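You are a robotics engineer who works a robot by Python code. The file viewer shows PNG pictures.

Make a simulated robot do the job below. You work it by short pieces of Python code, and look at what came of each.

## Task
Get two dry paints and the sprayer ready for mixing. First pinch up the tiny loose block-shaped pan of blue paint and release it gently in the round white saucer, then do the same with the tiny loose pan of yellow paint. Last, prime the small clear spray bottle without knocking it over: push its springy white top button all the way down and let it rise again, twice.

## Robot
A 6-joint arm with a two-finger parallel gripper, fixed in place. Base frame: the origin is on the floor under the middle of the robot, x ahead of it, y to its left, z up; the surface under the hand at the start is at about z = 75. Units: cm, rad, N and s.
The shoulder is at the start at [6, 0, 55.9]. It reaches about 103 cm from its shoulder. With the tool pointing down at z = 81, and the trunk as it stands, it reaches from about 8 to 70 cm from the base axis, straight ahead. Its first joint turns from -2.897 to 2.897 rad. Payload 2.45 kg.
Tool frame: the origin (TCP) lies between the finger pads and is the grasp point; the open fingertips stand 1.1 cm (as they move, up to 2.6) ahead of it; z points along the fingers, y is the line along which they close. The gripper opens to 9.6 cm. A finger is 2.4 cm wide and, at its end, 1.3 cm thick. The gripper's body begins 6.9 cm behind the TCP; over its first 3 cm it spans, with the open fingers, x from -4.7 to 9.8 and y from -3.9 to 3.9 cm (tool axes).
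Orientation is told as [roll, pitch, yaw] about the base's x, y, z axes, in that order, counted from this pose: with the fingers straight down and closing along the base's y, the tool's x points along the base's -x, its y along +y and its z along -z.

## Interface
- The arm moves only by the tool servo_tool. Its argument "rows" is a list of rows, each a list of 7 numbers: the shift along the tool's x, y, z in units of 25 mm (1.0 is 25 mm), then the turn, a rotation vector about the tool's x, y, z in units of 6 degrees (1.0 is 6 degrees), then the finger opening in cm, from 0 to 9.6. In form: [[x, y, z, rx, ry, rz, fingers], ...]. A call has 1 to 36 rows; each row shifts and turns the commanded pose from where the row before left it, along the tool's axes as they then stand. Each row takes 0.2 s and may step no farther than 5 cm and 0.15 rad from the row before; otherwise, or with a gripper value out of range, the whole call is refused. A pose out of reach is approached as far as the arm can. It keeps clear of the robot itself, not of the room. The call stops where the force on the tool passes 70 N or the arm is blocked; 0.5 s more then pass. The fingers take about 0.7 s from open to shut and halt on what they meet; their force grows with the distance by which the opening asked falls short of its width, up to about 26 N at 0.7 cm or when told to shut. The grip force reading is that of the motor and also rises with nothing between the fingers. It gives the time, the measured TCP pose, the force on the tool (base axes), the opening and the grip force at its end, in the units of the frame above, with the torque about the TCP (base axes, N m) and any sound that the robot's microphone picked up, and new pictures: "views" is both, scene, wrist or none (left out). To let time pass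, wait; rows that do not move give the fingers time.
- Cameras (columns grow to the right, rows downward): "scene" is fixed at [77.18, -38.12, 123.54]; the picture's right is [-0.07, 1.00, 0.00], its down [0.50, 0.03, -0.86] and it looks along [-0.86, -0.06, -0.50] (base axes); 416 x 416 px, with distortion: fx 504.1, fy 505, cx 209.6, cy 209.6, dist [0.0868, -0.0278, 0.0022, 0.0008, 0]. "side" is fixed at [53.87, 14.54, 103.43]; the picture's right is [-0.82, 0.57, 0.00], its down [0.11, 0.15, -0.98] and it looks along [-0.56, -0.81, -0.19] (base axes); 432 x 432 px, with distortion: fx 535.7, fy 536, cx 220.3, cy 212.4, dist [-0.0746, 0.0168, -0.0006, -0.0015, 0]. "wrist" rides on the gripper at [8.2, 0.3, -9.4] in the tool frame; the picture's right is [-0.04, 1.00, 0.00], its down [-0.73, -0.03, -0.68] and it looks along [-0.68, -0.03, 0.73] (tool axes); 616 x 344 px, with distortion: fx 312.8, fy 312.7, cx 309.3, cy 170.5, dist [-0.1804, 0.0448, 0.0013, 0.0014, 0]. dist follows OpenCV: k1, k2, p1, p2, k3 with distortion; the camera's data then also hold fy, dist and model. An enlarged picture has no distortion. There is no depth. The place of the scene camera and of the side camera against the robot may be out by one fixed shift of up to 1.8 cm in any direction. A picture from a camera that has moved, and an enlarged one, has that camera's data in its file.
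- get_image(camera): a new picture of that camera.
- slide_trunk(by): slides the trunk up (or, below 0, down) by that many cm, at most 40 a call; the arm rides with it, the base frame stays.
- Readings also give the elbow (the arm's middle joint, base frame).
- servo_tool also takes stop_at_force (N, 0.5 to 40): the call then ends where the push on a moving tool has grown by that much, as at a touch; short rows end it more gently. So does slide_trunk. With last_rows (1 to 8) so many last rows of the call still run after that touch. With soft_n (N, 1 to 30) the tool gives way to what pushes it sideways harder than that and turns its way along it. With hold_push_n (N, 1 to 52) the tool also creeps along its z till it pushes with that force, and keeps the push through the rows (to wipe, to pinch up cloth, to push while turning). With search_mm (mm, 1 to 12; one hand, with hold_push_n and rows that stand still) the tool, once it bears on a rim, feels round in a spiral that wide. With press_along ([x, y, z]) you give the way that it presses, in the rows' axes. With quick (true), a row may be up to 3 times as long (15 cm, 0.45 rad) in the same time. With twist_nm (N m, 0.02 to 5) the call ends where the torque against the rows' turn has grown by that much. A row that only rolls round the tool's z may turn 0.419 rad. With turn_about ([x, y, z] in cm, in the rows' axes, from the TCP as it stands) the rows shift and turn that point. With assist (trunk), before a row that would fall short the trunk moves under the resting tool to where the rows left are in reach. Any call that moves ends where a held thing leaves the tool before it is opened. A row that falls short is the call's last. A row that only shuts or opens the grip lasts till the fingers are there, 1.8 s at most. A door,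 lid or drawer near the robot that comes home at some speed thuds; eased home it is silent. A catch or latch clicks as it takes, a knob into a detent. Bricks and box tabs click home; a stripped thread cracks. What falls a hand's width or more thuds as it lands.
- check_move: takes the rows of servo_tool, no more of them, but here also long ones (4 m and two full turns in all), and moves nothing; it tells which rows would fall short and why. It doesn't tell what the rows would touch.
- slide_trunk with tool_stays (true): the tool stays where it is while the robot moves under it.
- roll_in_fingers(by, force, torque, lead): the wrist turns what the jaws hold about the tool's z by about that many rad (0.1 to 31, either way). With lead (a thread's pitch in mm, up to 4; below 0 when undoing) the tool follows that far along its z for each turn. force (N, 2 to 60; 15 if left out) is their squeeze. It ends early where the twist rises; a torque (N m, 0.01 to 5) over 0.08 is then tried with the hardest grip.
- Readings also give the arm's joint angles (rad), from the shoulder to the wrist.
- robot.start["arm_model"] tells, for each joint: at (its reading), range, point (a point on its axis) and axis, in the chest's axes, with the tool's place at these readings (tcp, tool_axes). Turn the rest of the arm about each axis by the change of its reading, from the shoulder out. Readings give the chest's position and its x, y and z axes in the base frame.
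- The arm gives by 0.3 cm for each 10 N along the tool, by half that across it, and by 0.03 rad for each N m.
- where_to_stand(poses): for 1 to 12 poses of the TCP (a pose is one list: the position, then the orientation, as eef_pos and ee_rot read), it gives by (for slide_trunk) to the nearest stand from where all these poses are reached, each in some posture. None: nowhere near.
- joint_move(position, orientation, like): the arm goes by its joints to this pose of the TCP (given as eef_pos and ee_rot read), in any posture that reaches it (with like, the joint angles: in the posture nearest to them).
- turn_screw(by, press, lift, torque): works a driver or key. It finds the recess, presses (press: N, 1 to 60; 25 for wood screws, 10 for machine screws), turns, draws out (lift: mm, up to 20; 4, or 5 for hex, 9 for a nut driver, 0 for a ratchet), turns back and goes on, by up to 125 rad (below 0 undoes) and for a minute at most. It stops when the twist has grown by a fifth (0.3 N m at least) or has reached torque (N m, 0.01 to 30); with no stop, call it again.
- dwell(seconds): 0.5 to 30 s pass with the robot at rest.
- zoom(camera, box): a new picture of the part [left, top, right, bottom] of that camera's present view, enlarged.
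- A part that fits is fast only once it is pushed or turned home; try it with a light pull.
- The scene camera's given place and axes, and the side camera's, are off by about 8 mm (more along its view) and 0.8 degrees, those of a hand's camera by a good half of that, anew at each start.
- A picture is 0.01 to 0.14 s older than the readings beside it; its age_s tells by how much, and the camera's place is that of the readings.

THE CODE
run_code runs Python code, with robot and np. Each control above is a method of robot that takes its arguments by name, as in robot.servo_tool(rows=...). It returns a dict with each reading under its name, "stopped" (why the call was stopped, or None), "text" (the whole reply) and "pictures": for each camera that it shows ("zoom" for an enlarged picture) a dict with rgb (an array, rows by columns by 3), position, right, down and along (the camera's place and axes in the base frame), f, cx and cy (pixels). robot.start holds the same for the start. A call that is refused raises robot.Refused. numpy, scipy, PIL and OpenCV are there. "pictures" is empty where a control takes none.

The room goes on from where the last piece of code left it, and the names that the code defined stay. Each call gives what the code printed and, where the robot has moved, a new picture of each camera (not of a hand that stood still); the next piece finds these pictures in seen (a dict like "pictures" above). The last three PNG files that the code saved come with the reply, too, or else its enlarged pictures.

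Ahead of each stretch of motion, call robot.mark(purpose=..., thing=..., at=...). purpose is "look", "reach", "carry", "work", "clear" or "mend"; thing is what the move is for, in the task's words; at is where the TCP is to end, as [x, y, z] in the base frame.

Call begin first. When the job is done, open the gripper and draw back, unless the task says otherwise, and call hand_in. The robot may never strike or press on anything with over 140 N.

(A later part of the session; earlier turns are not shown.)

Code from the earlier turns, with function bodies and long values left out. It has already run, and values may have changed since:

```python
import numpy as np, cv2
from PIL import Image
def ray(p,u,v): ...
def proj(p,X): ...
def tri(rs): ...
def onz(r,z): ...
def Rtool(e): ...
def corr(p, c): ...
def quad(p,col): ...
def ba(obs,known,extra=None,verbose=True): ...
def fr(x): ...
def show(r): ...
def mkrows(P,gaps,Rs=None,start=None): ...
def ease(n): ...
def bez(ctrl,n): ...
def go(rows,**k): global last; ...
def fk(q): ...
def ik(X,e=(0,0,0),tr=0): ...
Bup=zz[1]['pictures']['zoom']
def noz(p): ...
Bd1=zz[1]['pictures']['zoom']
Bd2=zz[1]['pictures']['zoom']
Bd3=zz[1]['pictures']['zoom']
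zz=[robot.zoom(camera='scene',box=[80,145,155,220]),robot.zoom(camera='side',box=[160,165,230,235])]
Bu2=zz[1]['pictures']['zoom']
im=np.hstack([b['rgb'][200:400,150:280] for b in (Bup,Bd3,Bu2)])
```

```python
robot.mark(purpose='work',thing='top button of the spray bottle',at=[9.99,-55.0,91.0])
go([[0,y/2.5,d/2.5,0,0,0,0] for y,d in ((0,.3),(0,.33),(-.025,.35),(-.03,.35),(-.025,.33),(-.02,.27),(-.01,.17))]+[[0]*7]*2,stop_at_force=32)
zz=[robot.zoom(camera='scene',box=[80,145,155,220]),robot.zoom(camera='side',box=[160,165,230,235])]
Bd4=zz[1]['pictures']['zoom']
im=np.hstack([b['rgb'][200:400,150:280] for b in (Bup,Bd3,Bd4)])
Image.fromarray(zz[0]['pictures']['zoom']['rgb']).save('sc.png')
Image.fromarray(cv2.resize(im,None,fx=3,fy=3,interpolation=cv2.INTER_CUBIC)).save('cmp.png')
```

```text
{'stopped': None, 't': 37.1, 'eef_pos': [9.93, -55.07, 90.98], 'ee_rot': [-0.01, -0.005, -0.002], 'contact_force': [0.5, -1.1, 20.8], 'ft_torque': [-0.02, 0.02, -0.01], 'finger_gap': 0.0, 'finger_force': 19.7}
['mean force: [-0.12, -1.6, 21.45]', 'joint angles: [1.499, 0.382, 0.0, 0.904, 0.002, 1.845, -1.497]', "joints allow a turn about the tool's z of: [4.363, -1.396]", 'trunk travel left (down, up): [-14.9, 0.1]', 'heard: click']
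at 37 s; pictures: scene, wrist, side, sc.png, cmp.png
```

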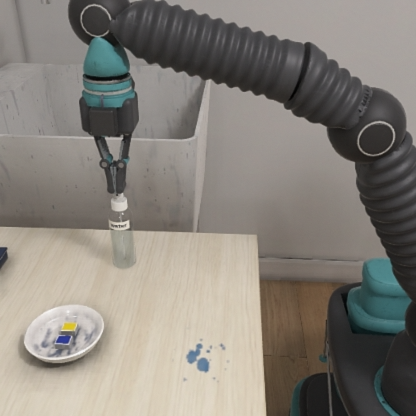

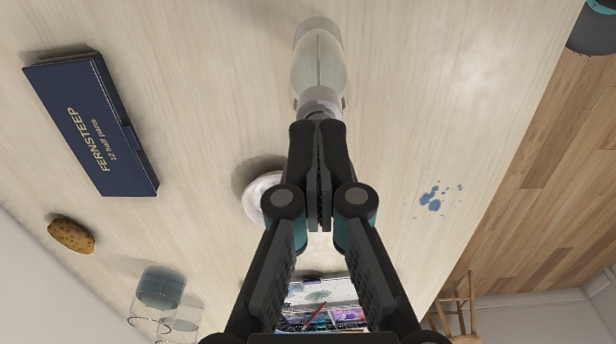

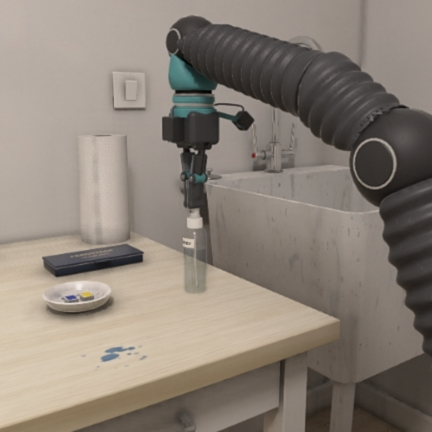

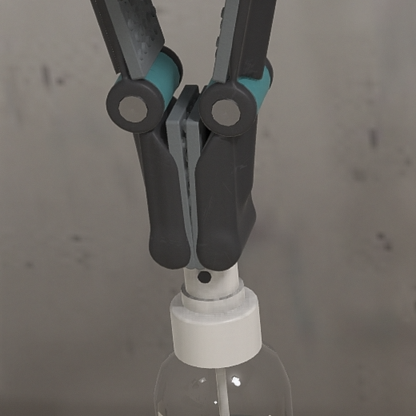

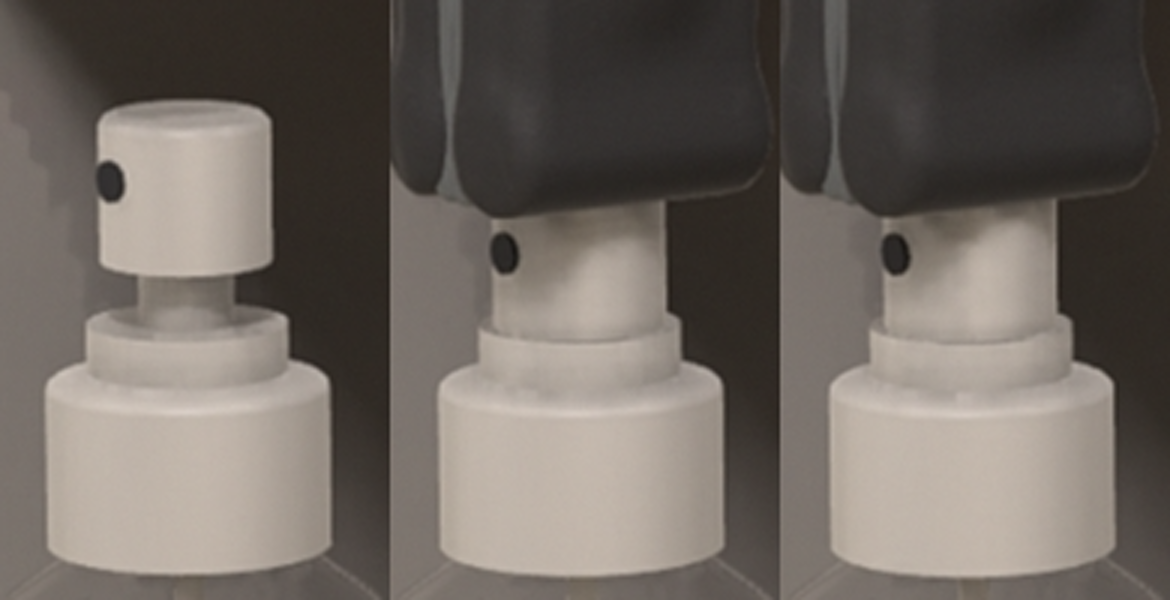

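```python
rows=[[0,y/2.5,-d/2.5,0,0,0,g] for y,d,g in ((.02,.35,0),(.03,.45,0),(.03,.45,0),(.03,.45,0),(0,.6,0),(.15,.8,0),(.8,.8,0),(1.8,.8,0),(2.4,.6,3),(2.4,.4,6),(2,.25,9.6),(1.2,.1,9.6),(.4,0,9.6))]
ck=robot.check_move(rows=rows)['text']; print(ck)
if 'every row is in reach' in ck:
    robot.mark(purpose='clear',thing='spray bottle',at=[10,-43.8,96.1])
    go(rows)
zz=[robot.zoom(camera='scene',box=[15,285,115,385]),robot.zoom(camera='side',box=[30,180,230,340]),robot.zoom(camera='side',box=[160,165,230,235])]
```

```text
every row is in reach
{'stopped': None, 't': 40.1, 'eef_pos': [10.15, -43.72, 96.14], 'ee_rot': [-0.003, -0.002, -0.001], 'contact_force': [1.3, -0.2, 0.3], 'ft_torque': [-0.01, 0.01, 0.02], 'finger_gap': 9.59, 'finger_force': 0.0}
['joint angles: [1.48, 0.117, 0.0, 1.127, 0.002, 1.894, -1.478]', "joints allow a turn about the tool's z of: [4.363, -1.396]", 'trunk travel left (down, up): [-14.9, 0.1]']
at 40 s; pictures: scene, wrist, side, 119_zoom.png, 120_zoom.png, 121_zoom.png
```

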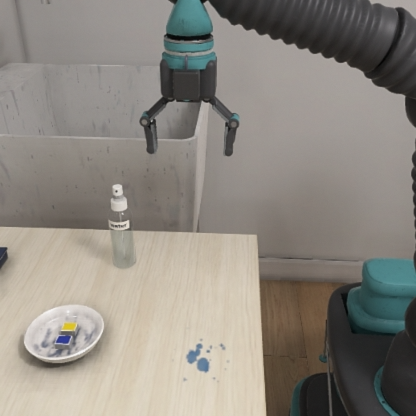

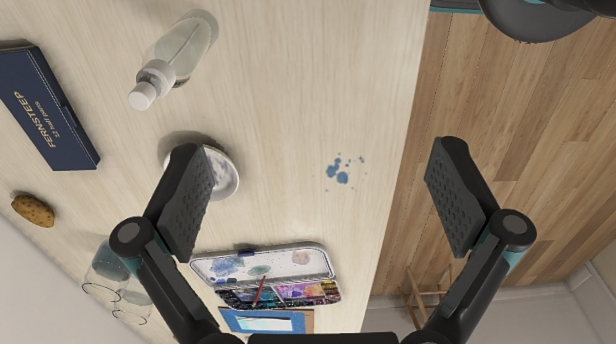

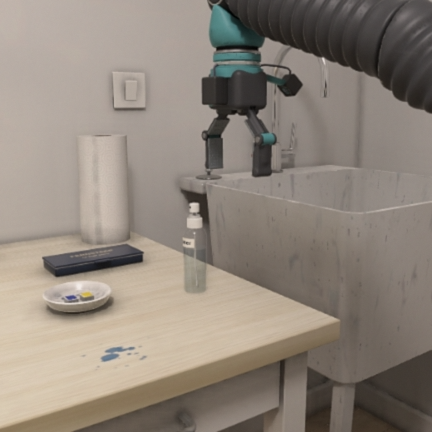

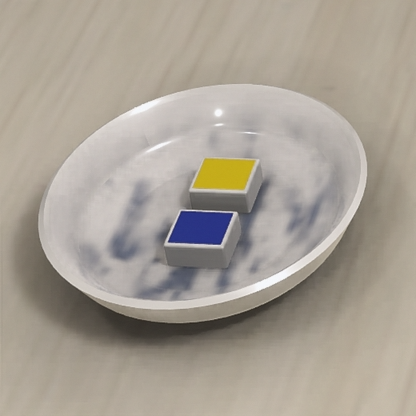

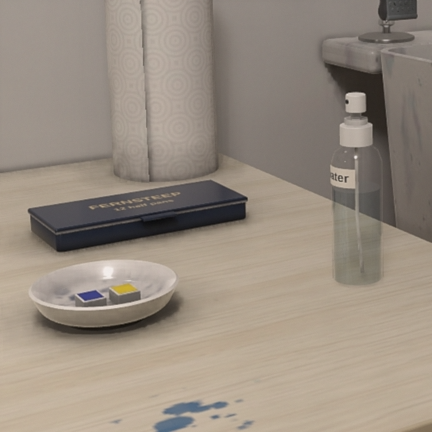

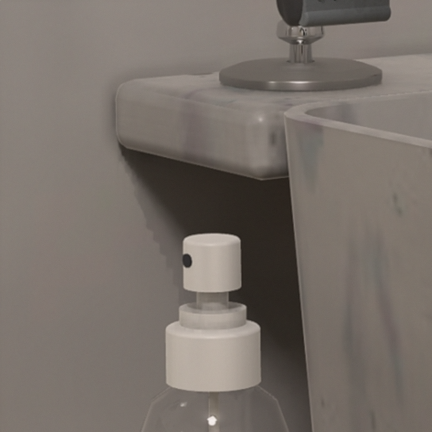

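Request:
hand_in()

```text
Handed in.
```

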